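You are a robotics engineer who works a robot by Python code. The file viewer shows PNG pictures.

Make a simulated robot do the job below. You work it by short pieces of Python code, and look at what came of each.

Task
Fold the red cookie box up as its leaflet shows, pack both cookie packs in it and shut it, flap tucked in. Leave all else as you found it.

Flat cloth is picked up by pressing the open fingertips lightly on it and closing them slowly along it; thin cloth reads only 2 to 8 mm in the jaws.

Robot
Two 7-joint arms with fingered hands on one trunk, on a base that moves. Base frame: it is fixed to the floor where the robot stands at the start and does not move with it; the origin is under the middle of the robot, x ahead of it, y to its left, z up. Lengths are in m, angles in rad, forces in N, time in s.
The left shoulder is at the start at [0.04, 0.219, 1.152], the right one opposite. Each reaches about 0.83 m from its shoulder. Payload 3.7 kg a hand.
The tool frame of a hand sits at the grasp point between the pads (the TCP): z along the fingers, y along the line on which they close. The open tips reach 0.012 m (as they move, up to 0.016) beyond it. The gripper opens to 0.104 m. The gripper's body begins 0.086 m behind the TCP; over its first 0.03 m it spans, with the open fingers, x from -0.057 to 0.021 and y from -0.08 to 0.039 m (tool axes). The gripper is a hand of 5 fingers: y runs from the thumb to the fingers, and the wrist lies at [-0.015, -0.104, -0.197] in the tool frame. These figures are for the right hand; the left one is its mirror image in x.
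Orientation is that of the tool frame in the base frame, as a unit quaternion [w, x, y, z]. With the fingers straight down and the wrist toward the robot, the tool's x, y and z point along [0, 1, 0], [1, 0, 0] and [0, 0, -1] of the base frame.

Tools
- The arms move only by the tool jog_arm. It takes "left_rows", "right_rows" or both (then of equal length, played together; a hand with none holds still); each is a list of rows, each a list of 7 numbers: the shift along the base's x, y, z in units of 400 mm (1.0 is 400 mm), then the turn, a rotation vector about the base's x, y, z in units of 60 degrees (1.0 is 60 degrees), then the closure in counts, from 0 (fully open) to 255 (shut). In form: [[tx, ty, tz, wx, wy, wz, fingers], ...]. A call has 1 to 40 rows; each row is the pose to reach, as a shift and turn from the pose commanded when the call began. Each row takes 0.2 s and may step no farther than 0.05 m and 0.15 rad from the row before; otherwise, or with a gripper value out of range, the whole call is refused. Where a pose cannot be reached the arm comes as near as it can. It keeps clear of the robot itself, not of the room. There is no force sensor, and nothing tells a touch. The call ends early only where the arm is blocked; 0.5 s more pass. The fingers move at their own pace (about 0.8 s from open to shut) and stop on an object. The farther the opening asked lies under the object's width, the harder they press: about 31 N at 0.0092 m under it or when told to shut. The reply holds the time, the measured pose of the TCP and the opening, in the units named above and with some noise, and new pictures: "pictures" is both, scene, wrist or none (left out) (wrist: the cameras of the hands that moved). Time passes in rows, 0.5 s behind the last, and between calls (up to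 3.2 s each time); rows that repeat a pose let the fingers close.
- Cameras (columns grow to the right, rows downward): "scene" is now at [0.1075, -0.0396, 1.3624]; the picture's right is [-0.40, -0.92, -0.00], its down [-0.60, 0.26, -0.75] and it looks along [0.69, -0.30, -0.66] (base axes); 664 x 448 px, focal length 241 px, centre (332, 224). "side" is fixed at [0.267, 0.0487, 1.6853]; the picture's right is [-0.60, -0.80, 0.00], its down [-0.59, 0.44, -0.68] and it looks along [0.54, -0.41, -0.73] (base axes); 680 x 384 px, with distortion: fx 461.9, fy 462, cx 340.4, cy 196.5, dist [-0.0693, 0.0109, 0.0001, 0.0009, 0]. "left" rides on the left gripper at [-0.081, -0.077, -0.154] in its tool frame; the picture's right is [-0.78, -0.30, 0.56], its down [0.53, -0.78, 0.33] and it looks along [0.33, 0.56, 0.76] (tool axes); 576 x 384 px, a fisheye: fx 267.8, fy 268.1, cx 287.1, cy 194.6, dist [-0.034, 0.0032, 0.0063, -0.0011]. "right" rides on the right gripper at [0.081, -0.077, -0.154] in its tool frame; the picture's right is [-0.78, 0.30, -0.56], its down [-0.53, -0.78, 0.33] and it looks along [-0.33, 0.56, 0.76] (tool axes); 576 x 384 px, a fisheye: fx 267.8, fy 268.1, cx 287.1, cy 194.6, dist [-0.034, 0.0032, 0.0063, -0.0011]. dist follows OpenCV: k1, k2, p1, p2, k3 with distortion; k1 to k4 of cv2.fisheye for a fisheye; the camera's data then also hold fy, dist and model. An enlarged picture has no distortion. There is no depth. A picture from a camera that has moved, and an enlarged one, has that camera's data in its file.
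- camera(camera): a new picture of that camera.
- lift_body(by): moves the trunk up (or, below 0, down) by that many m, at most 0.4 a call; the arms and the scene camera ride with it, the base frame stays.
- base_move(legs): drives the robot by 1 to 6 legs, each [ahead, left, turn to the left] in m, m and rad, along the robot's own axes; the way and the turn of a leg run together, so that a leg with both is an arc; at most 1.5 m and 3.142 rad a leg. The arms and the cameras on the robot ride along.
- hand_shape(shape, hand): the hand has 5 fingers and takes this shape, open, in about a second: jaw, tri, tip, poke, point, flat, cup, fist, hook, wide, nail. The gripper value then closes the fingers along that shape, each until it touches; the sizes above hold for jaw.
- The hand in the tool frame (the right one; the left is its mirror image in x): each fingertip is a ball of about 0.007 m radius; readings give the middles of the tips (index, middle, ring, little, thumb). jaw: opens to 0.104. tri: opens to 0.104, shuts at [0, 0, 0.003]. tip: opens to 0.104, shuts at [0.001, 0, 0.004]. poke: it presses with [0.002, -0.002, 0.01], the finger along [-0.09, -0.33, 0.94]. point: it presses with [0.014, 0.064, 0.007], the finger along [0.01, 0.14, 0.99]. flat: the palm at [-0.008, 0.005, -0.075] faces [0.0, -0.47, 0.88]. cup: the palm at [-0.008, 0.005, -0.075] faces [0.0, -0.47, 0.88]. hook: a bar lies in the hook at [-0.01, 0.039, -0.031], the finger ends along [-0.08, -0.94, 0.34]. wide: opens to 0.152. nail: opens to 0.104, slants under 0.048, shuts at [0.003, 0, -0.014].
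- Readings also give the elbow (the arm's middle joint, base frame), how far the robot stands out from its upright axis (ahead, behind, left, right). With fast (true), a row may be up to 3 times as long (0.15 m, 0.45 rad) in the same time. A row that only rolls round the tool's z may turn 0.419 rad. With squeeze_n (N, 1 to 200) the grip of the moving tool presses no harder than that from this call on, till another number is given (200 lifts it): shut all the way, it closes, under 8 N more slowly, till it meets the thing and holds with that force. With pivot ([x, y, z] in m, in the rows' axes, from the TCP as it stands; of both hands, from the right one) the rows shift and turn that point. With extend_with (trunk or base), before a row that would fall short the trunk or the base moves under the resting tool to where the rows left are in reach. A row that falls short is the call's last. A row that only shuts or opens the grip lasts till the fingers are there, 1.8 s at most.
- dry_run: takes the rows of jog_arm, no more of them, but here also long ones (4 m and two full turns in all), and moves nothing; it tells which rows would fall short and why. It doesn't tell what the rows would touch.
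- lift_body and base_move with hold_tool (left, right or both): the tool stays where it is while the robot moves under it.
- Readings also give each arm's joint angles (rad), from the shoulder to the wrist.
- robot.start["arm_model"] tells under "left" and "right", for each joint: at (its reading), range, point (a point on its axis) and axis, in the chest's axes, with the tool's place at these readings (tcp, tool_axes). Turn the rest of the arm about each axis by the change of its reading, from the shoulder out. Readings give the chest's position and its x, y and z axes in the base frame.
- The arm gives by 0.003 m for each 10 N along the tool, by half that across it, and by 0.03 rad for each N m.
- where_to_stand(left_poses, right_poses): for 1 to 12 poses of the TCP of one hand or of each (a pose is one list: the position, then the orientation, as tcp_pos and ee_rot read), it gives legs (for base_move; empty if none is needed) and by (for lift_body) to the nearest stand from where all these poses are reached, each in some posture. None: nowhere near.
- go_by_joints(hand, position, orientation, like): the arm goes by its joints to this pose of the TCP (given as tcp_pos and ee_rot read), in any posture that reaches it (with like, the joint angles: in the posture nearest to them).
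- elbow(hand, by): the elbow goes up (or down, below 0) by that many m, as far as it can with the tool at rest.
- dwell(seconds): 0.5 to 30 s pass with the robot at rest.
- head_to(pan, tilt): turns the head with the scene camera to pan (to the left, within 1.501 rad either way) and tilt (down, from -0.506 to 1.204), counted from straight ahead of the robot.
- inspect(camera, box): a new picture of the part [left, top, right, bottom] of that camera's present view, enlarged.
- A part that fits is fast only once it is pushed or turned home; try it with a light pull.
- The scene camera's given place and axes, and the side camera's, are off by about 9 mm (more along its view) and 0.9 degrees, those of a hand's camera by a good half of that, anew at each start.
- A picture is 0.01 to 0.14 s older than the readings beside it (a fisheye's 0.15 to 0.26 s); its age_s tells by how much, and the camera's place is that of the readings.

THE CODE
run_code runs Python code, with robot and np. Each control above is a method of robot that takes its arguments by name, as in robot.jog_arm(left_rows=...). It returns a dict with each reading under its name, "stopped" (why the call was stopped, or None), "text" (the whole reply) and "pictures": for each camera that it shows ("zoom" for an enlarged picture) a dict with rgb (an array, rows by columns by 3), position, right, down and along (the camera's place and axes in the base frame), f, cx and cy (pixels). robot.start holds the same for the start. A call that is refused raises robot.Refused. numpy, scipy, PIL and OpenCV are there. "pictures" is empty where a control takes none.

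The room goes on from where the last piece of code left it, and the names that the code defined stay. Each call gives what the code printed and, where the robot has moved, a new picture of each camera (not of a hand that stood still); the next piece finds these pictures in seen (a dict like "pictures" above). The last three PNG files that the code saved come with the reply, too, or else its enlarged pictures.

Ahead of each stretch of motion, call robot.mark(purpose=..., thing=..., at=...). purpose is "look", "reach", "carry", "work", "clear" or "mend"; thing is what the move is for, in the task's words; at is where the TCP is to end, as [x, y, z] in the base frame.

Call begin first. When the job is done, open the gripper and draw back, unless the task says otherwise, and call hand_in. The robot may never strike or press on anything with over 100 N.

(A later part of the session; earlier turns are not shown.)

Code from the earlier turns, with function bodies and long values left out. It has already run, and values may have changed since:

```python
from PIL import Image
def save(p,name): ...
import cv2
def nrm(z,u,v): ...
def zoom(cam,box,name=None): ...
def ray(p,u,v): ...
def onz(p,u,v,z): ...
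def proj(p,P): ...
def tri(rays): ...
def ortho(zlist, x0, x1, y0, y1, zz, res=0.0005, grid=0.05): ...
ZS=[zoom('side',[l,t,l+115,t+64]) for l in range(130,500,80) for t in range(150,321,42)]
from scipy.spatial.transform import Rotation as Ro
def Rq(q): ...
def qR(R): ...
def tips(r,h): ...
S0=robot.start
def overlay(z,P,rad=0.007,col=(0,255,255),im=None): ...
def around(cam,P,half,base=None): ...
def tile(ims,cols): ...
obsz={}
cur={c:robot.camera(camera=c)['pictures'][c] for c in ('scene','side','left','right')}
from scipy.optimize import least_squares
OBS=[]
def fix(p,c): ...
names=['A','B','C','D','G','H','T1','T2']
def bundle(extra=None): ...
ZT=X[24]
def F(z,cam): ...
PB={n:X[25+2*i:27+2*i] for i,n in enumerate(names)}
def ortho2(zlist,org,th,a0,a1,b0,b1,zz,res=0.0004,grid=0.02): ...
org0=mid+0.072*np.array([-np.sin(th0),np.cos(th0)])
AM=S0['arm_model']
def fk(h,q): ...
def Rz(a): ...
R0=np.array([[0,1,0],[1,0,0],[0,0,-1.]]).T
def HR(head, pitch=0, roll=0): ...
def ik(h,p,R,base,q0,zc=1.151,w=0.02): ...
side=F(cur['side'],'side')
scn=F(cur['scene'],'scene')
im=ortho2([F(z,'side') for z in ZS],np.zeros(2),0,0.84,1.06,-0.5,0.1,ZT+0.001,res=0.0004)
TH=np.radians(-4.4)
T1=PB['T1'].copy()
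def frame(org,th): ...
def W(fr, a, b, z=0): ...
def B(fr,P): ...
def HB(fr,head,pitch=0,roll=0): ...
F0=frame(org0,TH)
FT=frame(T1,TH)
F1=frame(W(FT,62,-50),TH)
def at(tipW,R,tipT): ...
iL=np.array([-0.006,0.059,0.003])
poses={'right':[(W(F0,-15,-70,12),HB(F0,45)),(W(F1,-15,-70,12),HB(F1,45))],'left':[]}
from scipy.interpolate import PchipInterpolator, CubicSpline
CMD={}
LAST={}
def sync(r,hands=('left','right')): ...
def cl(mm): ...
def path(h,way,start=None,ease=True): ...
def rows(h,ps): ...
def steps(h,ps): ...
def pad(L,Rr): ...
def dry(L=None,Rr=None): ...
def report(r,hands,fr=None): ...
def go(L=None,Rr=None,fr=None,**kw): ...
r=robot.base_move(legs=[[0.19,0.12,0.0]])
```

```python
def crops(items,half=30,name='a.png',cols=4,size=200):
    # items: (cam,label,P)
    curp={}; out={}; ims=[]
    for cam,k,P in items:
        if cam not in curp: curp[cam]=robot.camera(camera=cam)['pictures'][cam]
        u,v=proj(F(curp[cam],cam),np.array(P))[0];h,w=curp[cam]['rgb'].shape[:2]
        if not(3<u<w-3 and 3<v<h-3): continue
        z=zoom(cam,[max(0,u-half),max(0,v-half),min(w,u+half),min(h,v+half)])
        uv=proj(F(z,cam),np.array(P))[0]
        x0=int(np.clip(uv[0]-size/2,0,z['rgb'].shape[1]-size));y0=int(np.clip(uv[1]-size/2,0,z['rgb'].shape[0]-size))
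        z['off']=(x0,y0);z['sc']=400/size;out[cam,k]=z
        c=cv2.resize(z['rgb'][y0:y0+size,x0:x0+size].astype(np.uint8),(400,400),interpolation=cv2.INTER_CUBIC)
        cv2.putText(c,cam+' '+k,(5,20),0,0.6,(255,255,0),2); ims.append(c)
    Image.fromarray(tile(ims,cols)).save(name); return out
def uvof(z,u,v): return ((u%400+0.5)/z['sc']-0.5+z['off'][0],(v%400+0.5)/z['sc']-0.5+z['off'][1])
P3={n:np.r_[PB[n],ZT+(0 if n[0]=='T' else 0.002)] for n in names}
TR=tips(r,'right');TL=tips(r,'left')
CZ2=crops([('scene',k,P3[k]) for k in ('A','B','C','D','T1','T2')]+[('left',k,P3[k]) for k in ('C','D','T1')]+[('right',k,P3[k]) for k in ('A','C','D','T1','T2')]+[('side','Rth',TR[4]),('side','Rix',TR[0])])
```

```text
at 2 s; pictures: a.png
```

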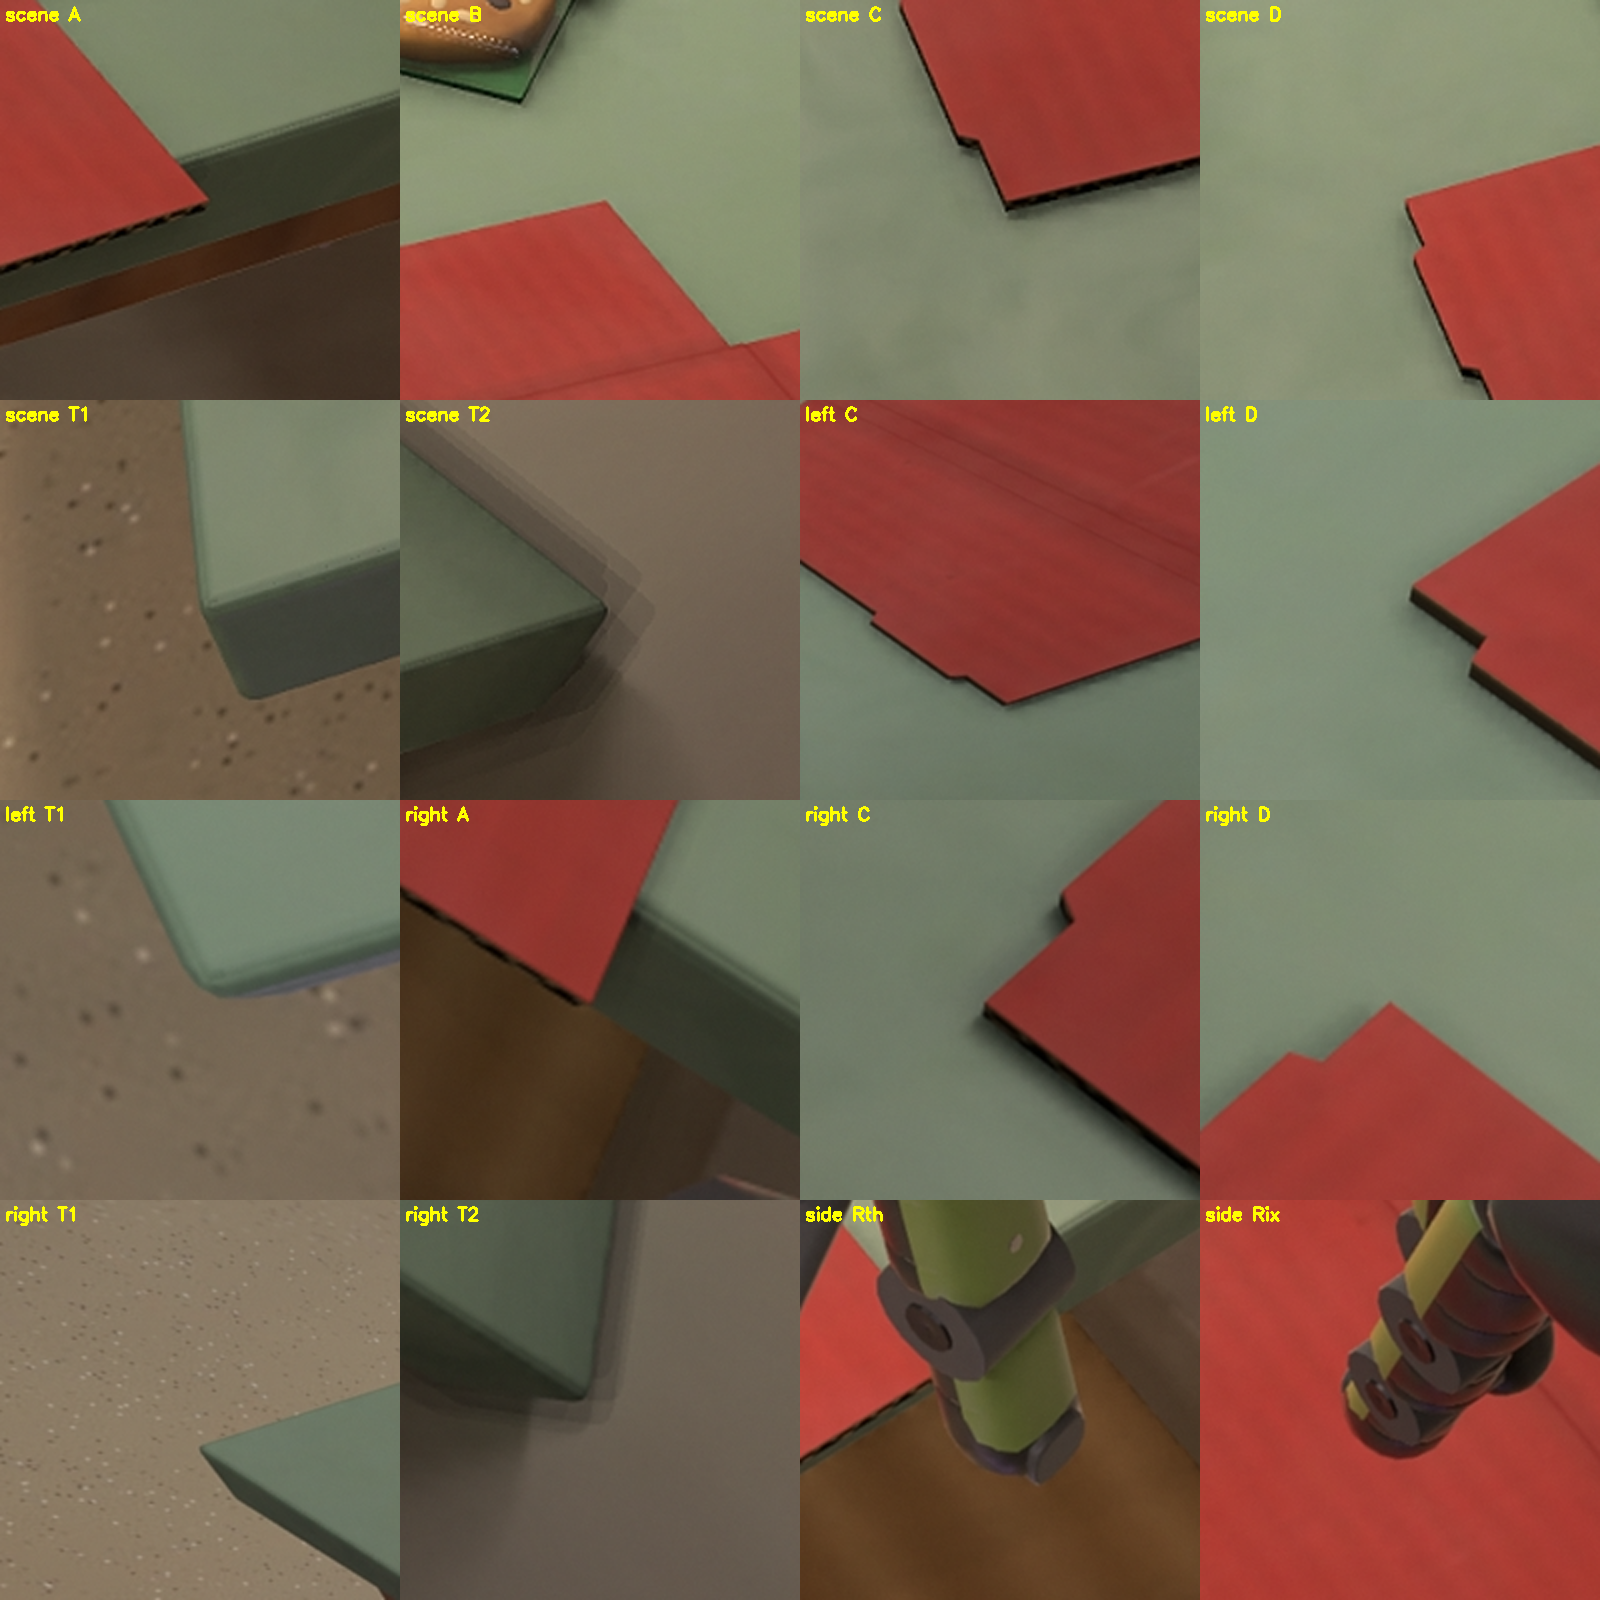

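```python
p2={('scene','A'):(209,200),('scene','B'):(606,200),('scene','C'):(1006,202),('scene','D'):(1406,199),('scene','T1'):(201,606),('scene','T2'):(609,607),
('left','C'):(1006,702),('left','D'):(1414,584),('left','T1'):(200,990),('right','A'):(590,1002),('right','C'):(984,1005),('right','D'):(1390,1001),('right','T1'):(196,1446),('right','T2'):(587,1400)}
for (cam,k),(u,v) in p2.items():
    z=CZ2[cam,k]; OBS.append((cam,z,uvof(z,u,v),k,0.0015 if k[0]=='T' else 0.0007))
for k,uv,P in [('Rth',(1010,1410),TR[4]),('Rix',(1398,1402),TR[0])]:
    z=CZ2['side',k]; OBS.append(('side',z,uvof(z,*uv),P,0.0015))
X=bundle(); ZT=X[24]; PB={n:X[25+2*i:27+2*i] for i,n in enumerate(names)}
va=(PB['B']-PB['A']+PB['D']-PB['C']+PB['H']-PB['G']); th0=np.arctan2(va[1],va[0]); print('blank yaw',np.degrees(th0))
org0=(PB['A']+PB['B'])/2+0.072*np.array([-np.sin(th0),np.cos(th0)])
TH=th0; F0=frame(org0,TH); FT=frame(PB['T1'],TH); F1=frame(W(FT,62,-50),TH); print(F0,F1,B(FT,np.r_[org0,ZT]))
Rh=HB(F0,45)
pa=path('right',[(W(F0,-15,-70,45),Rh,cl(60),8),(W(F0,-15,-70,20),Rh,cl(60),3)])
pb=path('right',[(W(F1,-15,-70,12),Rh,cl(60),16)],start=pa[-1])
dry(Rr=pa+pb);
```

```text
side [ 0.0036 -0.0003  0.0009 -0.0083  0.0068  0.0073]
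scene [ 0.0006 -0.0003  0.0135 -0.007   0.0021  0.0016]
left [-0.0025  0.0037 -0.0065  0.0026 -0.0052 -0.0028]
right [-0.0021  0.0014 -0.0052 -0.0014 -0.0029  0.0063]
zt 0.8586899683992852 0.0010979926822913403 cost 25.920638782090354
A [ 0.5585 -0.3324] [0.0008 0.0007]
B [ 0.8305 -0.3534] [0.0012 0.0009]
C [ 0.6391 -0.0781] [0.0008 0.0006]
D [ 0.7898 -0.0897] [0.001  0.0007]
G [ 0.6027 -0.5336] [0.0011 0.0011]
H [ 0.756  -0.5451] [0.0014 0.0012]
T1 [0.6055 0.1383] [0.001  0.0009]
T2 [ 0.5493 -0.5866] [0.0011 0.0014]
[0.3 0.1 0.6 0.5 0.2 0.3 0.5 0.5 0.3 0.4 0.2 0.3 0.5 0.1 0.3 1.  1.  1.  0.6 1.1 0.3 0.5 0.4 0.3 0.9 0.8 1.5 0.4 0.9 0.  0.9 0.6 0.6 0.4 1.5 0.1 0.5 1.1 0.3
 0.6 0.3 0.3 0.5 0.1 0.6 1.2 1.7 0.7 1.1 1.5 1.5 1.  1.1 0.9 0.3]
blank yaw -4.37104674306193
{'o': array([ 0.7   , -0.2711]), 'th': np.float64(-0.07628915742500529)} {'o': array([0.6635, 0.0837]), 'th': np.float64(-0.07628915742500529)} [ 125.475  -400.9583    0.    ]
right rows 27 max step [0.041 0.13 ]
every row is in reach
right fingertips at the last pose, as now bent (base frame): [[0.682, 0.058, 0.869], [0.694, 0.045, 0.868], [0.705, 0.032, 0.872], [0.713, 0.02, 0.891], [0.597, -0.023, 0.869]]
at 2 s; pictures: scene, side
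```

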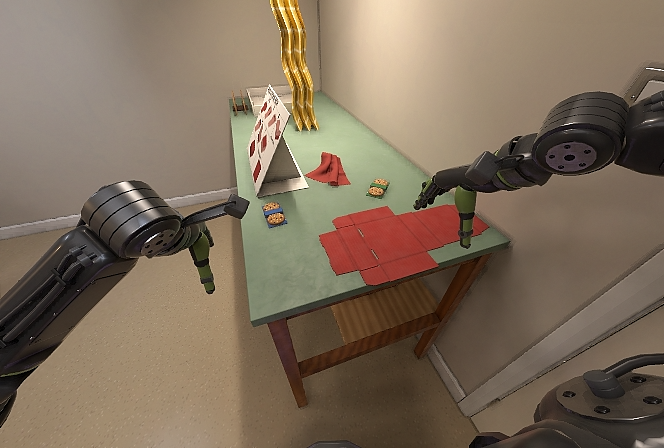

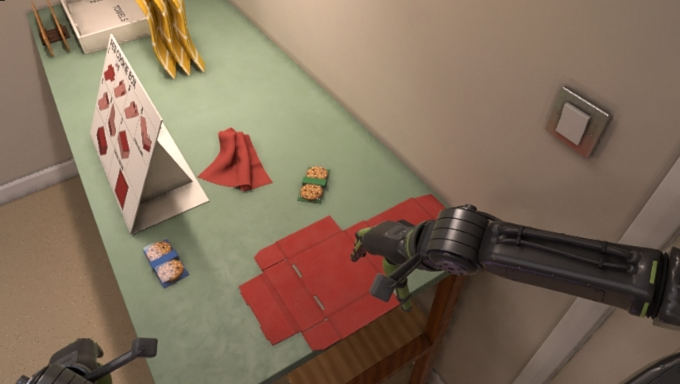

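```python
pa=path('right',[(W(F0,-15,-70,45),Rh,cl(60),8),(W(F0,-15,-70,14),Rh,cl(60),4)])
robot.mark(purpose='reach',thing='red cookie box blank',at=list(pa[-1][0]))
r=go(Rr=pa,fr=F0); print(r['right_fingertips'])
```

```text
["right joints allow a turn about the tool's z of: [4.014, -1.396]"]
right tcp [ 0.6786 -0.3408  0.8745] err mm [-1.1 -1.   1.8] rot err deg [-0.  -0.1 -0. ] w 0.0592 q [ 0.52  1.13 -0.32  1.35  1.61 -1.24 -0.82] elb [ 0.32 -0.38  1.04]
  tips(box mm) [[6.0, -40.3, 12.3], [18.4, -53.0, 11.7], [29.6, -64.2, 15.3], [41.6, -73.0, 27.9], [-42.5, -97.3, 13.5]]
[[0.0062, 0.0374, 0.0035], [-0.0115, 0.0372, 0.0042], [-0.0274, 0.0372, 0.0006], [-0.0421, 0.0394, -0.012], [0.0002, -0.0372, 0.0023]]
at 5 s; pictures: scene, right, side
```

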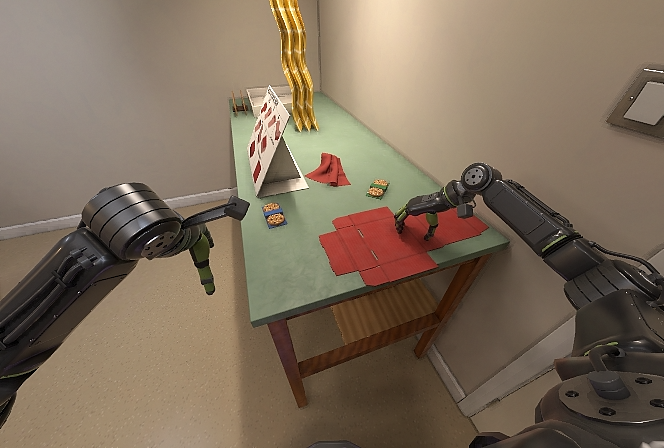

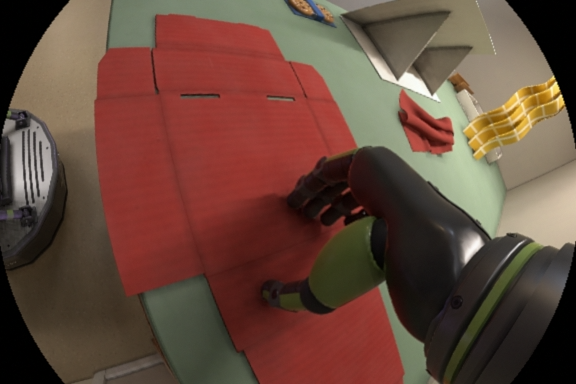

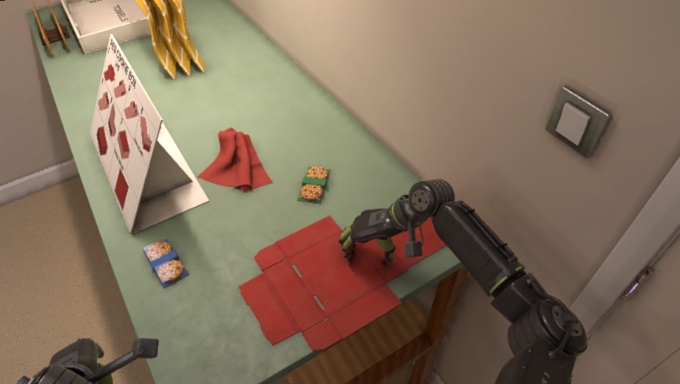

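```python
c=robot.camera(camera='right'); print([k for k in c.keys()], c['text'])
print([robot.camera(camera='right')['pictures']['right']['position'] for i in range(3)])
robot.mark(purpose='work',thing='red cookie box blank: press it to slide it',at=list(W(F0,-15,-70,8)))
r=go(Rr=path('right',[(W(F0,-15,-70,8),Rh,cl(60),2)]),fr=F0); print(r['right_fingertips'])
print([robot.camera(camera='right')['pictures']['right']['position'] for i in range(3)])
```

```text
['stopped', 'text', 'taken', 'pictures'] taken
[array([ 0.5665, -0.3305,  1.0286]), array([ 0.5665, -0.3305,  1.0286]), array([ 0.5665, -0.3305,  1.0286])]
["right joints allow a turn about the tool's z of: [4.014, -1.396]"]
right tcp [ 0.6789 -0.3408  0.8743] err mm [-0.8 -1.   7.6] rot err deg [-0.2 -0.4  0.1] w 0.0592 q [ 0.52  1.13 -0.32  1.35  1.6  -1.24 -0.83] elb [ 0.32 -0.38  1.04]
  tips(box mm) [[6.3, -40.3, 12.2], [18.7, -52.9, 11.6], [29.9, -64.1, 15.3], [41.8, -72.9, 28.0], [-42.1, -97.3, 13.2]]
[[0.0062, 0.0374, 0.0035], [-0.0115, 0.0372, 0.0042], [-0.0274, 0.0372, 0.0006], [-0.0421, 0.0394, -0.012], [0.0002, -0.0372, 0.0023]]
[array([ 0.5679, -0.3292,  1.0284]), array([ 0.5679, -0.3292,  1.0284]), array([ 0.5679, -0.3292,  1.0284])]
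at 6 s; pictures: scene, side
```

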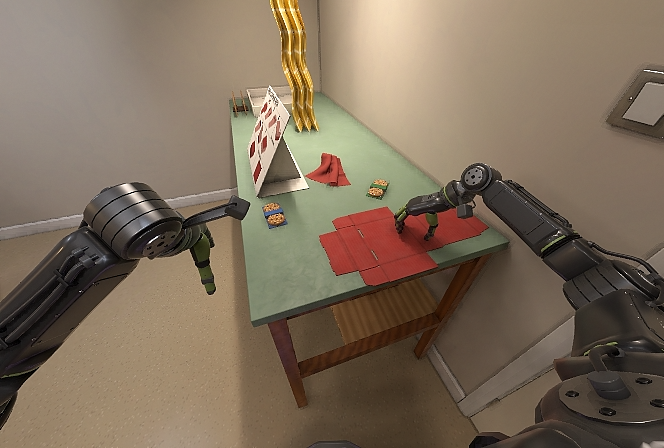

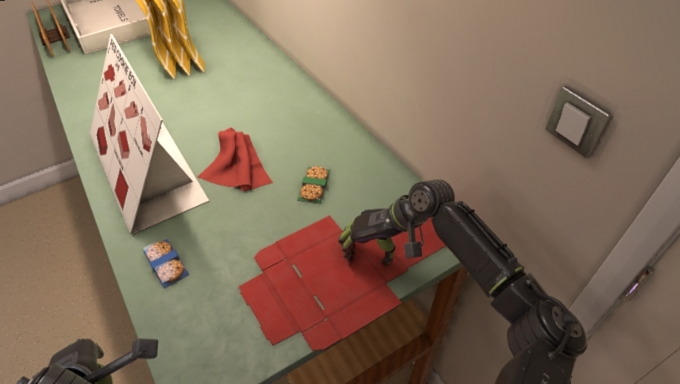

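```python
X=bundle(0.8598); ZT=X[24]; PB={n:X[25+2*i:27+2*i] for i,n in enumerate(names)}
va=(PB['B']-PB['A']+PB['D']-PB['C']+PB['H']-PB['G']); th0=np.arctan2(va[1],va[0])
org0=(PB['A']+PB['B'])/2+0.072*np.array([-np.sin(th0),np.cos(th0)])
TH=th0; F0=frame(org0,TH); FT=frame(PB['T1'],TH); F1=frame(W(FT,62,-50),TH); print(F0,F1,ZT)
def tool(r,h,P): return (np.array(P)-np.array(r[h+'_tcp_pos']))@Rq(r[h+'_ee_rot'])*1000
o=obsz
for n,obs in {'DIP':[('s1','side',319,161),('c1','scene',348,194),('r1','right',322,236)],'PIP':[('s1','side',370,146),('c1','scene',380,149),('r1','right',420,195)],
 'MCP':[('s1','side',458,88),('c1','scene',455,52)],'thIP':[('s2','side',284,143),('c2','scene',338,163),('r2','right',384,138)],'thMP':[('s2','side',312,40),('c2','scene',366,48)],
 'midPIP':[('s1','side',357,35),('c1','scene',391,86)],'midDIP':[('s1','side',323,82),('c1','scene',362,152)]}.items():
    P,e=tri([ray(F(o[k],c),u,v) for k,c,u,v in obs]); print(n,np.round(tool(S0,'right',P),1),e)
r=LAST['r']; Pm=np.array(r['right_tcp_pos'])+[0,0,0.04]
za=around('side',Pm,45); zb=around('scene',Pm,35); zc=around('right',Pm-[0,0,0.02],100)
TR=tips(r,'right')
Image.fromarray(tile([overlay(F(za,'side'),TR),overlay(F(zb,'scene'),TR),overlay(F(zc,'right'),TR)],2)).save('a.png')
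```

```text
side [ 0.0036  0.0001  0.0005 -0.0076  0.0068  0.0072]
scene [ 0.0007 -0.0002  0.0131 -0.0063  0.0018  0.0015]
left [-0.0025  0.0038 -0.0072  0.0028 -0.0057 -0.0033]
right [-0.0021  0.0014 -0.0058 -0.0009 -0.0025  0.0064]
zt 0.8596090755694563 0.0004549727745881076 cost 26.344350503237848
A [ 0.5583 -0.3321] [0.0007 0.0007]
B [ 0.8303 -0.3532] [0.0012 0.0008]
C [ 0.6388 -0.0781] [0.0007 0.0006]
D [ 0.7895 -0.0896] [0.0009 0.0007]
G [ 0.6025 -0.5333] [0.0011 0.0011]
H [ 0.7557 -0.5448] [0.0013 0.0011]
T1 [0.6051 0.1381] [0.0009 0.0009]
T2 [ 0.5491 -0.5862] [0.0011 0.0013]
[0.3 0.1 0.5 0.5 0.2 0.3 0.5 0.4 0.3 0.4 0.3 0.3 0.5 0.1 0.4 1.  0.9 1.1 0.5 1.1 0.3 0.5 0.4 0.3 0.9 0.7 1.5 0.3 0.8 0.2 0.8 0.7 0.7 0.5 1.5 0.2 0.3 0.9 0.5
 0.4 0.2 0.2 0.4 0.2 0.5 1.3 1.6 0.8 1.3 1.5 1.5 0.9 1.1 0.9 0.2]
{'o': array([ 0.6998, -0.2709]), 'th': np.float64(-0.0764276514564675)} {'o': array([0.6631, 0.0835]), 'th': np.float64(-0.0764276514564675)} 0.8596090755694563
DIP [ 12.7  54.  -11.5] [0.0002, 0.0001, 0.0002]
PIP [ 15.8  43.8 -36.7] [0.0004, 0.0005, 0.0008]
MCP [ 12.4  32.5 -75.1] [0.0008, 0.0008]
thIP [  8.6 -52.2 -18.1] [0.0007, 0.0001, 0.0006]
thMP [  7.9 -44.6 -51.9] [0.0005, 0.0005]
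midPIP [ -3.8  64.9 -41.1] [0.0002, 0.0002]
midDIP [ -3.7  67.9 -14.4] [0.0004, 0.0004]
at 6 s; pictures: a.png
```

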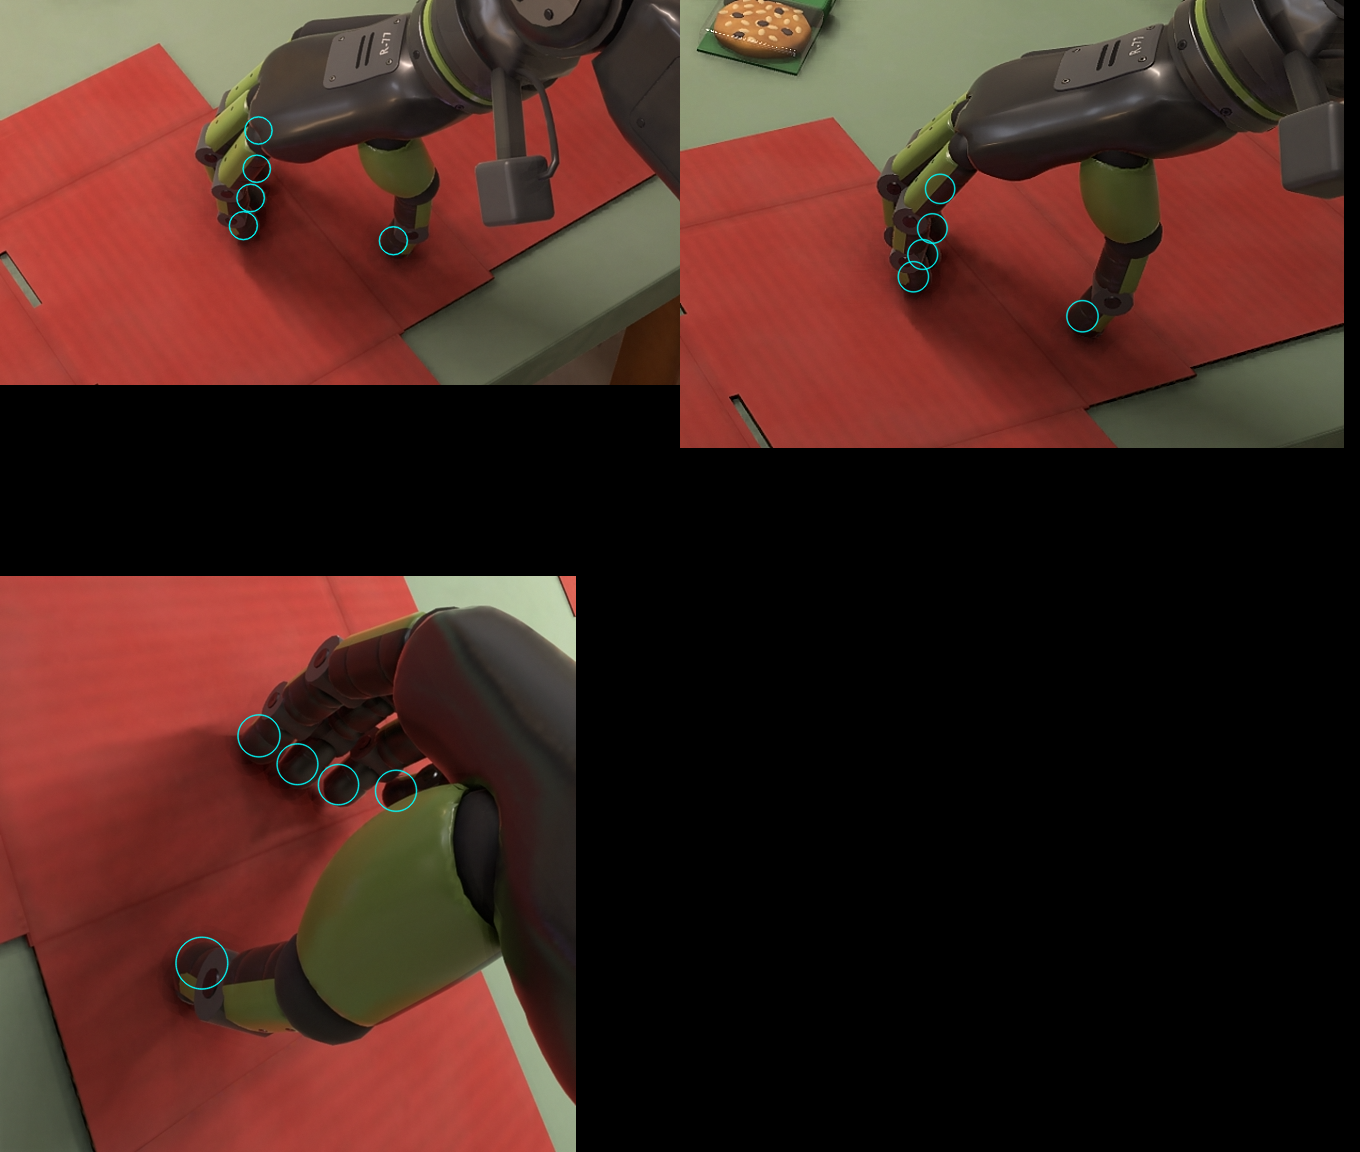

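```python
MCP=np.array([[6,32,-75],[-11,35,-78],[-28,32,-75],[-44,28,-70.]]); LEN=[(40,27,15.6),(47,27,19),(44,26,18),(34,21,15)]
def jawtips(op):
    s=op/104.
    return np.array([[6,7+51.5*s,3.6],[-11,7+52*s,4.2],[-27.6,8+51*s,0.3],[-42.5,10+47*s,-12-7*max(0,(s-0.7)/0.3)],[0,-8-51.5*s,2.5]])
def chain(m,t,L):
    d=t[1:]-m[1:]; D=np.linalg.norm(d)
    fs=np.linspace(0,1.7,86); E=np.stack([L[1]*np.sin(-fs)+L[2]*np.sin(-2*fs),L[0]+L[1]*np.cos(fs)+L[2]*np.cos(2*fs)],1)
    i=np.argmin(abs(np.linalg.norm(E,axis=1)-D)); f=fs[i]
    a0=np.arctan2(d[0],d[1])-np.arctan2(E[i,0],E[i,1])
    p1=m[1:]+L[0]*np.array([np.sin(a0),np.cos(a0)]); p2=p1+L[1]*np.array([np.sin(a0-f),np.cos(a0-f)])
    return [m,np.r_[(m[0]+t[0])/2,p1],np.r_[t[0],p2],t]
def spheres(h,T):
    """T: 5 tips in the right hand's tool frame (mm) -> spheres (x,y,z,r,part)"""
    S=[]
    def cap(a,b,r0,r1,k):
        n=max(2,int(np.linalg.norm(np.array(a)-b)/4)+1)
        for s in np.linspace(0,1,n): S.append(np.r_[np.array(a)*(1-s)+np.array(b)*s,r0*(1-s)+r1*s,k])
    for i in range(4):
        c=chain(MCP[i],T[i],LEN[i])
        for j,(r0,r1) in enumerate([(9,8.5),(8.5,7.5),(7.5,7)]): cap(c[j],c[j+1],r0,r1,i)
    base=np.array([0,-25,-92.]); t=T[4]; d=t-base; D=np.linalg.norm(d); u=d/D; n=np.cross([1,0,0],u); n/=max(1e-6,np.linalg.norm(n))
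    bend=np.sqrt(max(0,101**2-D**2))*0.42
    mp=base+d*0.44+n*bend; ip=base+d*0.79+n*bend*0.75
    cap(base,base*0.4+mp*0.6,14,15,4);cap(base*0.4+mp*0.6,mp,15,10.5,4);cap(mp,ip,9.5,9.5,4);cap(ip,t,8.5,8,4)
    for x in (6,-12,-30,-42): cap([x,25,-80],[x*0.6-5,-35,-115],14,20,5)
    cap([-15,-50,-125],[-15,-104,-197],36,45,6)
    S.append([81,-85,-165,33,7])
    S=np.array(S,float)
    if h=='left': S[:,0]*=-1
    return S
def place(S,fr,p,R):
    Q=S.copy(); Q[:,:3]=B(fr,p+S[:,:3]@R.T/1000); return Q
TC=2.0
def panels(n=0,f=0,en=0,ef=0,fw=0,st=0,iw=0,bw=0,lid=0,fl=0):
    """each panel: polygon (k,3) in box mm, mid-plane of the card"""
    def rot(ax,a): return Ro.from_rotvec(np.array(ax,float)*np.radians(a)).as_matrix()
    out={}; z=TC/2
    def poly(o,R,pts): return np.array(o)+np.array([list(p)+[0] for p in pts])@R.T
    I=np.eye(3); out['base']=poly([0,0,z],I,[(-81.5,-75),(81.5,-75),(81.5,73.5),(-81.5,73.5)])
    for nm,s,an,ea in(('n',-1,n,en),('f',1,f,ef)):
        R=rot([0,-s,0],an); o=np.array([s*81.5,0,z]); out[nm]=poly(o,R,[(0,-72),(s*55.5,-72),(s*55.5,70),(0,70)])
        out['e'+nm]=poly(o+R@[0,70,0],R@rot([1,0,0],ea),[(s*3.3,0),(s*53.5,0),(s*53.5,40),(s*43.5,60),(s*3.3,60)])
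    R=rot([1,0,0],fw);o=np.array([0,73.5,z]);out['fw']=poly(o,R,[(-83,0),(83,0),(83,55),(-83,55)])
    o=o+R@[0,55,0];R=R@rot([1,0,0],st);out['st']=poly(o,R,[(-79,0),(79,0),(78.6,7),(-78.6,7)])
    o=o+R@[0,7,0];R=R@rot([1,0,0],iw);out['iw']=poly(o,R,[(-78.6,0),(78.6,0),(76,53),(61,56),(-61,56),(-76,53)])
    R=rot([-1,0,0],bw);o=np.array([0,-75,z]);out['bw']=poly(o,R,[(-81.5,0),(81.5,0),(81.5,-56),(-81.5,-56)])
    o=o+R@[0,-56,0];R=R@rot([-1,0,0],lid);out['lid']=poly(o,R,[(-77,0),(77,0),(77,-138),(-77,-138)])
    o=o+R@[0,-138,0];R=R@rot([-1,0,0],fl);out['fl']=poly(o,R,[(-72,0),(72,0),(60.5,-47),(-60.5,-47)])
    return out
def dpoly(P,Q):
    n=np.cross(P[1]-P[0],P[-1]-P[0]);n/=np.linalg.norm(n); X=Q[:,:3]
    dn=(X-P[0])@n; ins=np.ones(len(X),bool); de=np.full(len(X),1e9)
    for i in range(len(P)):
        a,b=P[i],P[(i+1)%len(P)];e=b-a
        ins&=(X-a)@np.cross(n,e)>=0
        t=np.clip((X-a)@e/(e@e),0,1); de=np.minimum(de,np.linalg.norm(X-a-t[:,None]*e,axis=1))
    return np.where(ins,abs(dn),de)-Q[:,3]-TC/2
def dtable(Q,fr):
    c=B(fr,np.r_[PB['T1'],ZT]); X=Q[:,:3]-c; d=fr['th']-TH; X=X@Rz(d).T
    v=np.stack([-X[:,0],X[:,1],X[:,2]],1)
    return np.where((v>0).any(1),np.linalg.norm(np.maximum(v,0),axis=1),v.max(1))-Q[:,3]
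def pushed(Q,st,key,parts,maxa=150):
    while st[key]<maxa and min(dpoly(panels(**st)[k],Q).min() for k in parts)<0: st[key]+=1
    return st[key]
def clear(Q,st,fr,skip=()):
    P=panels(**st); d={k:dpoly(v,Q) for k,v in P.items() if k not in skip}; d['table']=dtable(Q,fr)
    return {k:(round(float(v.min())),int(Q[v.argmin(),4])) for k,v in d.items() if v.min()<15}
def hh(Q1,Q2):
    D=np.linalg.norm(Q1[:,None,:3]-Q2[None,:,:3],axis=2)-Q1[:,None,3]-Q2[None,:,3]; i,j=np.unravel_index(D.argmin(),D.shape); return round(D.min()),int(Q1[i,4]),int(Q2[j,4])
SLo=spheres('left',jawtips(104)); SR60=spheres('right',jawtips(60))
Rh=CMD['right'][1]; hold1=W(F1,-15,-70,11)
QH=place(SR60,F1,hold1+[0,0,0.004],Rh)
RL=HB(F1,-15,45); mL=np.array([0.011,0.059,0.004])
st=dict(n=0)
for a,z in [(-150,-38),(-112,-38),(-112,-20),(-110,0),(-105,15),(-95,26),(-85,30),(-75,30),(-68,28),(-62,26)]:
    Q=place(SLo,F1,at(W(F1,a,5,z),RL,mL),RL); print(a,z,pushed(Q,st,'n',['n','en']),clear(Q,st,F1),hh(Q,QH),clear(QH,st,F1,('base','bw','lid')))
```

```text
-150 -38 0 {} (136, 0, 4) {'table': (4, 1)}
-112 -38 7 {'n': (0, 3)} (110, 0, 4) {'table': (4, 1)}
-112 -20 24 {'n': (1, 3)} (103, 0, 4) {'table': (4, 1)}
-110 0 44 {'n': (1, 3)} (98, 0, 4) {'table': (4, 1)}
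-105 15 61 {'n': (0, 2)} (94, 0, 4) {'table': (4, 1)}
-95 26 83 {'n': (0, 2)} (89, 0, 4) {'table': (4, 1)}
-85 30 102 {'n': (0, 2)} (84, 0, 4) {'table': (4, 1)}
-75 30 119 {'n': (0, 2)} (79, 0, 0) {'table': (4, 1)}
-68 28 133 {'n': (0, 1)} (72, 0, 0) {'table': (4, 1)}
-62 26 143 {'n': (0, 1)} (66, 0, 0) {'table': (4, 1)}
at 6 s; pictures: none, as the robot has not moved
```

```python
RL=HB(F1,-8,45)
st=dict(n=0)
for a,z in [(-160,-38),(-112,-40),(-112,-20),(-110,0),(-105,15),(-95,26),(-85,30),(-75,30),(-68,28)]:
    Q=place(SLo,F1,at(W(F1,a,5,z),RL,mL),RL); print(a,z,pushed(Q,st,'n',['n','en']),clear(Q,st,F1),hh(Q,QH))
zh=(0.8745-0.004-ZT)*1000
p0=W(F0,-15,-70,zh); hold1=W(F1,-15,-70,zh)
pr=path('right',[(p0,Rh,cl(60),1),(hold1,Rh,cl(60),20)])
Rm=HB(F1,-8,25)
pl=path('left',[(at(W(F1,-120,70,110),Rm,mL),Rm,0,9),(at(W(F1,-170,30,20),RL,mL),RL,0,7),(at(W(F1,-160,10,-38),RL,mL),RL,0,5)])
pl2=path('left',[(at(W(F1,a,5,z),RL,mL),RL,0,3) for a,z in [(-112,-40),(-110,0),(-95,26),(-75,30)]],start=pl[-1])
for (p,R,c),(q,_,_) in list(zip(pl,pr))[::2]:
    fr=frame(q[:2]-(p0[:2]-F0['o']),TH); Q=place(SLo,fr,p,R); print(clear(Q,{},fr),hh(Q,place(SR60,fr,q,Rh)))
dry(pl+pl2,pr);
```

```text
-160 -38 0 {} (141, 0, 4)
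-112 -40 3 {'n': (1, 2)} (109, 0, 4)
-112 -20 21 {'n': (0, 1)} (102, 0, 4)
-110 0 40 {'n': (0, 3)} (97, 0, 4)
-105 15 58 {'n': (0, 2)} (93, 0, 4)
-95 26 79 {'n': (0, 2)} (87, 0, 4)
-85 30 100 {'n': (0, 1)} (83, 0, 4)
-75 30 119 {'n': (0, 1)} (77, 0, 0)
-68 28 133 {'n': (0, 1)} (70, 0, 0)
{} (382, 7, 7)
{} (373, 7, 7)
{} (359, 7, 7)
{} (346, 7, 7)
{} (320, 0, 7)
{} (266, 0, 7)
{} (217, 0, 7)
{} (185, 0, 7)
{} (165, 1, 7)
{} (152, 0, 4)
{} (143, 0, 4)
left rows 33 max step [0.029 0.073]
right rows 33 max step [0.027 0.   ]
left hand would fall short: row 6, 7, 8, 9, 10, 11, 12, 13, 14, 15, 16, 17, 18, 19, 20, 21, 22, 23, 24 (row 6: joint 4 at its end (1 is at the shoulder); short by 0.01 m and 0.017 rad; another posture of the arm reaches the last pose; with extend_with the robot looks for a place from which the rows are in reach)
left fingertips at the last pose, as now bent (base frame): [[0.583, 0.078, 0.891], [0.588, 0.094, 0.891], [0.589, 0.112, 0.894], [0.577, 0.13, 0.905], [0.503, 0.102, 0.808]]
right fingertips at the last pose, as now bent (base frame): [[0.665, 0.044, 0.867], [0.677, 0.031, 0.867], [0.688, 0.019, 0.871], [0.698, 0.009, 0.883], [0.612, -0.01, 0.868]]
at 6 s; pictures: scene, side
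```

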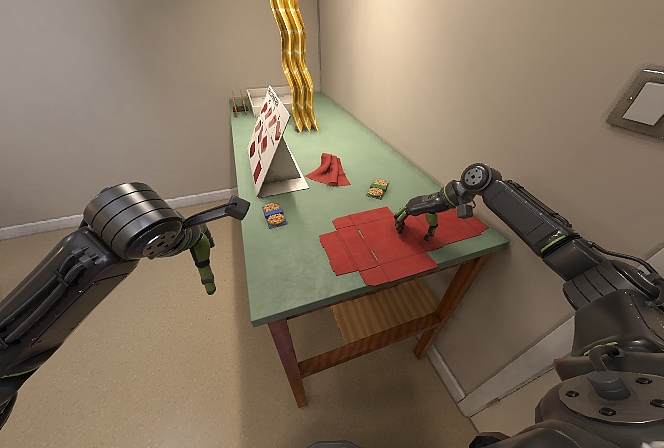

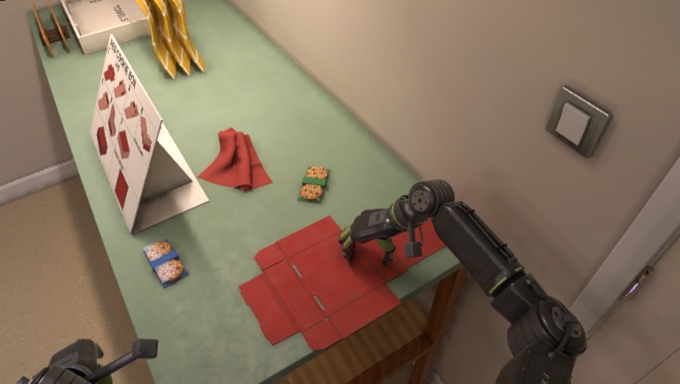

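```python
RL=HB(F1,-10,42)
Ra=HB(F1,-5,12);Rb=HB(F1,-8,32)
pl=path('left',[(at([0.66,0.235,0.885],Ra,mL),Ra,0,7),(at([0.535,0.205,0.82],Rb,mL),Rb,0,7),(at(W(F1,-135,15,-42),RL,mL),RL,0,7)])
pl2=path('left',[(at(W(F1,a,5,z),RL,mL),RL,0,3) for a,z in [(-112,-40),(-110,0),(-95,26),(-75,30)]],start=pl[-1])
for (p,R,c),(q,_,_) in list(zip(pl,pr))[::2]:
    fr=frame(q[:2]-(p0[:2]-F0['o']),TH); Q=place(SLo,fr,p,R); print(clear(Q,{},fr),hh(Q,place(SR60,fr,q,Rh)),np.round(p+R@[0.015,-0.104,-0.197],2))
dry(pl+pl2,pr);
```

```text
{} (384, 7, 7) [0.57 0.2  1.18]
{} (389, 7, 7) [0.54 0.22 1.15]
{} (388, 7, 7) [0.5  0.25 1.1 ]
{} (371, 7, 7) [0.46 0.27 1.05]
{} (341, 7, 7) [0.41 0.27 1.  ]
{} (321, 7, 7) [0.35 0.27 0.96]
{} (299, 0, 0) [0.31 0.27 0.92]
{} (246, 0, 0) [0.29 0.25 0.89]
{} (190, 0, 0) [0.29 0.22 0.88]
{'n': (12, 3), 'en': (13, 3)} (149, 0, 4) [0.28 0.19 0.86]
{'n': (10, 3)} (130, 0, 4) [0.28 0.18 0.86]
left rows 33 max step [0.028 0.057]
right rows 33 max step [0.027 0.   ]
every row is in reach
left fingertips at the last pose, as now bent (base frame): [[0.582, 0.078, 0.891], [0.588, 0.094, 0.891], [0.59, 0.111, 0.894], [0.579, 0.13, 0.906], [0.499, 0.106, 0.813]]
right fingertips at the last pose, as now bent (base frame): [[0.665, 0.044, 0.867], [0.677, 0.031, 0.867], [0.688, 0.019, 0.871], [0.698, 0.009, 0.883], [0.612, -0.01, 0.868]]
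at 6 s; pictures: scene, side
```

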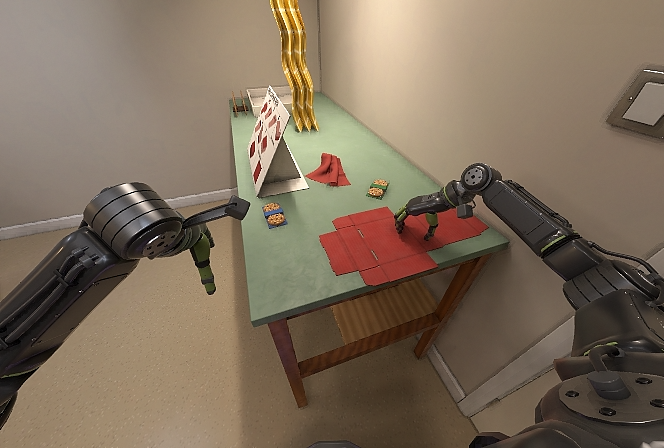

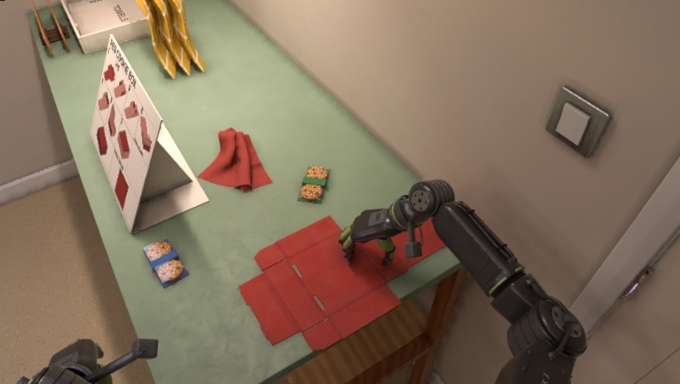

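```python
robot.mark(purpose='carry',thing='red cookie box blank: slide it to the table corner so its flaps overhang',at=list(hold1))
r=go(pl[:9],pr[:9])
def wire(z,fr,st,im=None,col=(0,255,255),only=None):
    im=z['rgb'].astype(np.uint8).copy() if im is None else im
    for k,P in panels(**st).items():
        if only and k not in only: continue
        for i in range(len(P)):
            s=np.linspace(0,1,8)[:,None]; L=P[i]*(1-s)+P[(i+1)%len(P)]*s
            Wp=np.array([W(fr,*p) for p in L])
            if ((Wp-z['position'])@z['along']).min()<0.01: continue
            uv=proj(z,Wp)
            if abs(uv).max()<8000: cv2.polylines(im,[np.round(uv*8).astype(np.int32)],False,col,1,cv2.LINE_AA,3)
    return im
def view(cam,pts,m=8):
    p=robot.camera(camera=cam)['pictures'][cam]; uv=proj(F(p,cam),np.array(pts)); h,w=p['rgb'].shape[:2]
    lo=np.maximum(uv.min(0)-m,0);hi=np.minimum(uv.max(0)+m,[w,h])
    return F(zoom(cam,[lo[0],lo[1],hi[0],hi[1]]),cam)
fr=frame(pr[8][0][:2]-(p0[:2]-F0['o']),TH)
z=view('scene',[W(fr,a,b) for a in(-140,140) for b in(-320,195)]); Image.fromarray(wire(z,fr,{})).save('a.png')
```

```text
["left joints allow a turn about the tool's z of: [5.411, -1.222]", "right joints allow a turn about the tool's z of: [1.745, -2.793]"]
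left tcp [0.5648 0.2316 0.8475] err mm [1.4 1.  0.6] rot err deg [-0.1 -0.1 -0.1] w 0.1035 q [ 0.58  0.83 -1.24  2.46 -0.09 -1.43  1.24] elb [0.36 0.56 0.97]
right tcp [ 0.6659 -0.2143  0.8754] err mm [ 0.4 -0.6  4.9] rot err deg [ 0.  -0.3 -0. ] w 0.0522 q [ 0.48  1.11 -0.41  1.76  1.42 -1.14 -0.38] elb [ 0.32 -0.38  1.03]
at 8 s; pictures: scene, right, left, side, a.png
```

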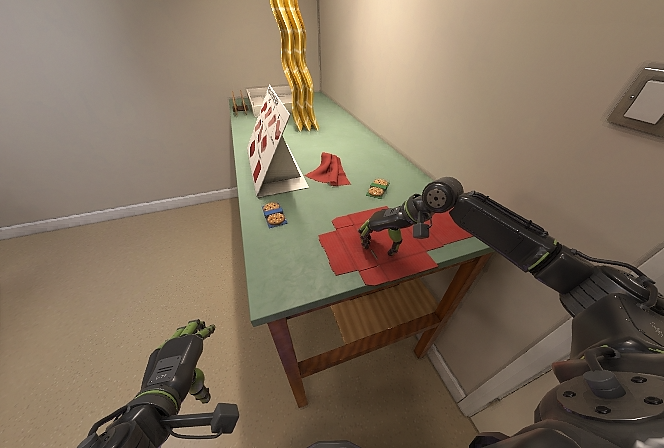

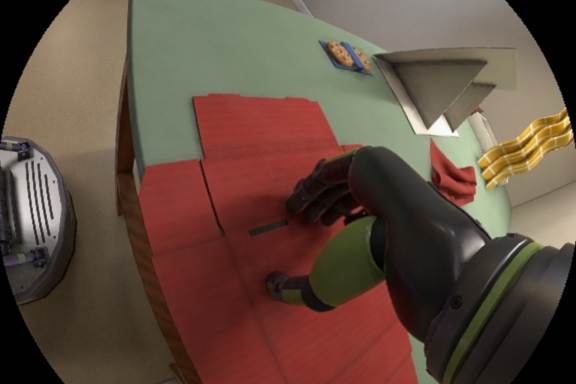

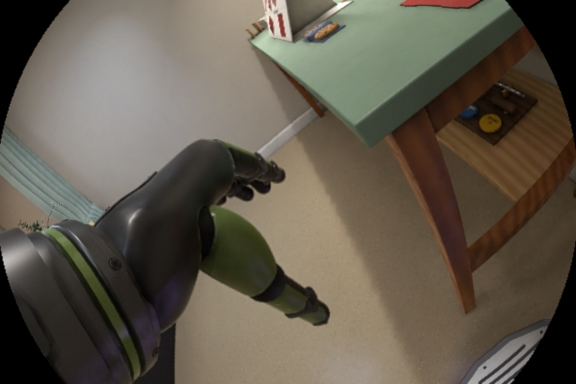

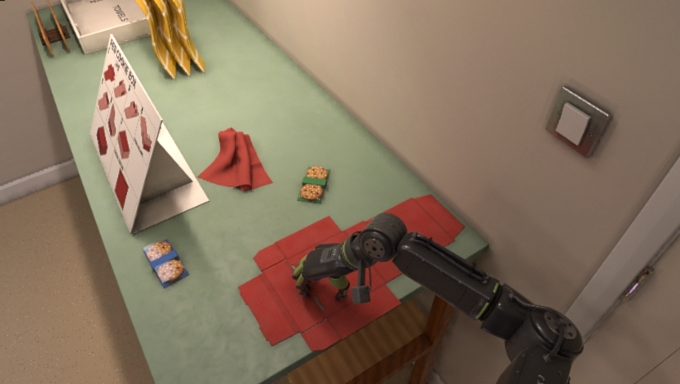

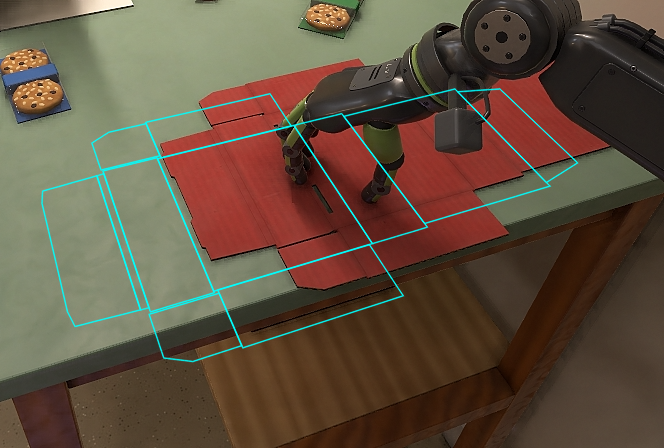

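```python
pI=np.array([0.014,0.064,0.003])
Rh=HB(F0,58,18)
pr=path('right',[(CMD['right'][0]+[0,-0.005,0.025],CMD['right'][1],cl(60),2),(at(W(F0,5,-25,62),Rh,pI),Rh,cl(104),5)])
pl_=pl[9:16]
robot.mark(purpose='mend',thing='red cookie box blank: press it anew with the index pad',at=list(pr[-1][0]))
dry(pl_,pr)
for p,R,c in pr: print(clear(place(spheres('right',jawtips(104*(1-c/255))),F0,p,R),{},F0))
```

```text
left rows 7 max step [0.027 0.057]
right rows 7 max step [0.039 0.115]
every row is in reach
left fingertips at the last pose, as now bent (base frame): [[0.527, 0.163, 0.82], [0.532, 0.18, 0.819], [0.535, 0.197, 0.823], [0.525, 0.214, 0.837], [0.436, 0.191, 0.752]]
right fingertips at the last pose, as now bent (base frame): [[0.69, -0.324, 0.912], [0.705, -0.333, 0.913], [0.719, -0.341, 0.917], [0.729, -0.352, 0.929], [0.658, -0.378, 0.893]]
{'base': (9, 1), 'fw': (9, 1), 'table': (11, 1)}
{}
{}
{}
{}
{}
{'bw': (14, 4), 'lid': (14, 4)}
at 8 s; pictures: scene, side
```

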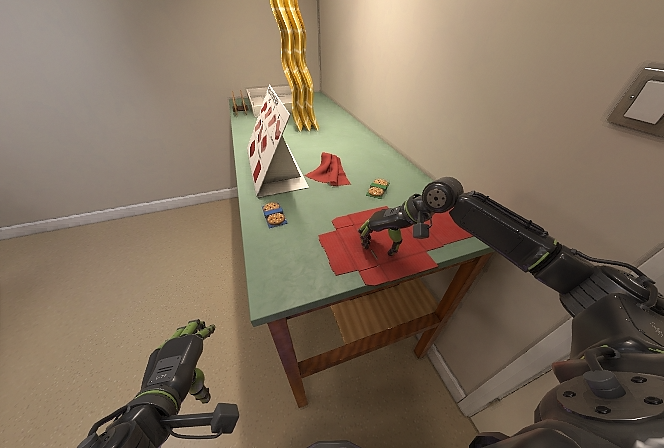

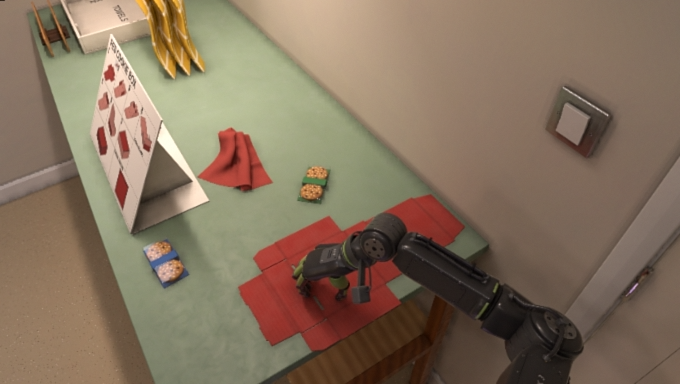

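```python
pr=path('right',[(CMD['right'][0]+[0,-0.005,0.025],CMD['right'][1],cl(60),2),(at(W(F0,5,-25,55),Rh,pI),Rh,cl(60),5)])
r=go(Rr=pr)
def shape(h,s):
    r=robot.hand_shape(shape=s,hand=h); CMD[h]=(CMD[h][0],CMD[h][1],0); LAST['r']=r
    print(s,r['stopped'],r[h+'_fingertips'],r[h+'_width']); return r
r=shape('right','point'); report(r,['right'],F0)
TR=tips(r,'right'); Pm=TR.mean(0)+[0,0,0.02]
Image.fromarray(tile([overlay(F(around(c,Pm,hf),c),TR) for c,hf in(('side',45),('scene',35),('right',110))],2)).save('a.png')
```

```text
["right joints allow a turn about the tool's z of: [0.873, -0.873]"]
right tcp [ 0.6776 -0.3565  0.8977] err mm [ 0.1 -2.3  0. ] rot err deg [0.4 0.1 0.1] w 0.0585 q [ 0.53  1.08 -0.18  1.06  1.94 -1.42 -1.31] elb [ 0.32 -0.37  1.03]
point None [[0.0143, 0.0647, -0.0016], [-0.0097, -0.0086, -0.0522], [-0.0254, -0.0107, -0.0573], [-0.0383, -0.0112, -0.0618], [0.0185, 0.033, -0.0267]] 0.0
right tcp [ 0.6776 -0.3565  0.8976] err mm [ 0.1 -2.3 -0.1] rot err deg [0.4 0.1 0.1] w 0.0 q [ 0.53  1.08 -0.18  1.06  1.94 -1.42 -1.31] elb [ 0.32 -0.37  1.03]
  tips(box mm) [[4.6, -27.9, 59.9], [-20.1, -113.2, 84.8], [-8.6, -124.6, 88.9], [1.3, -133.0, 92.9], [-19.0, -57.9, 73.8]]
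at 12 s; pictures: scene, right, side, a.png
```

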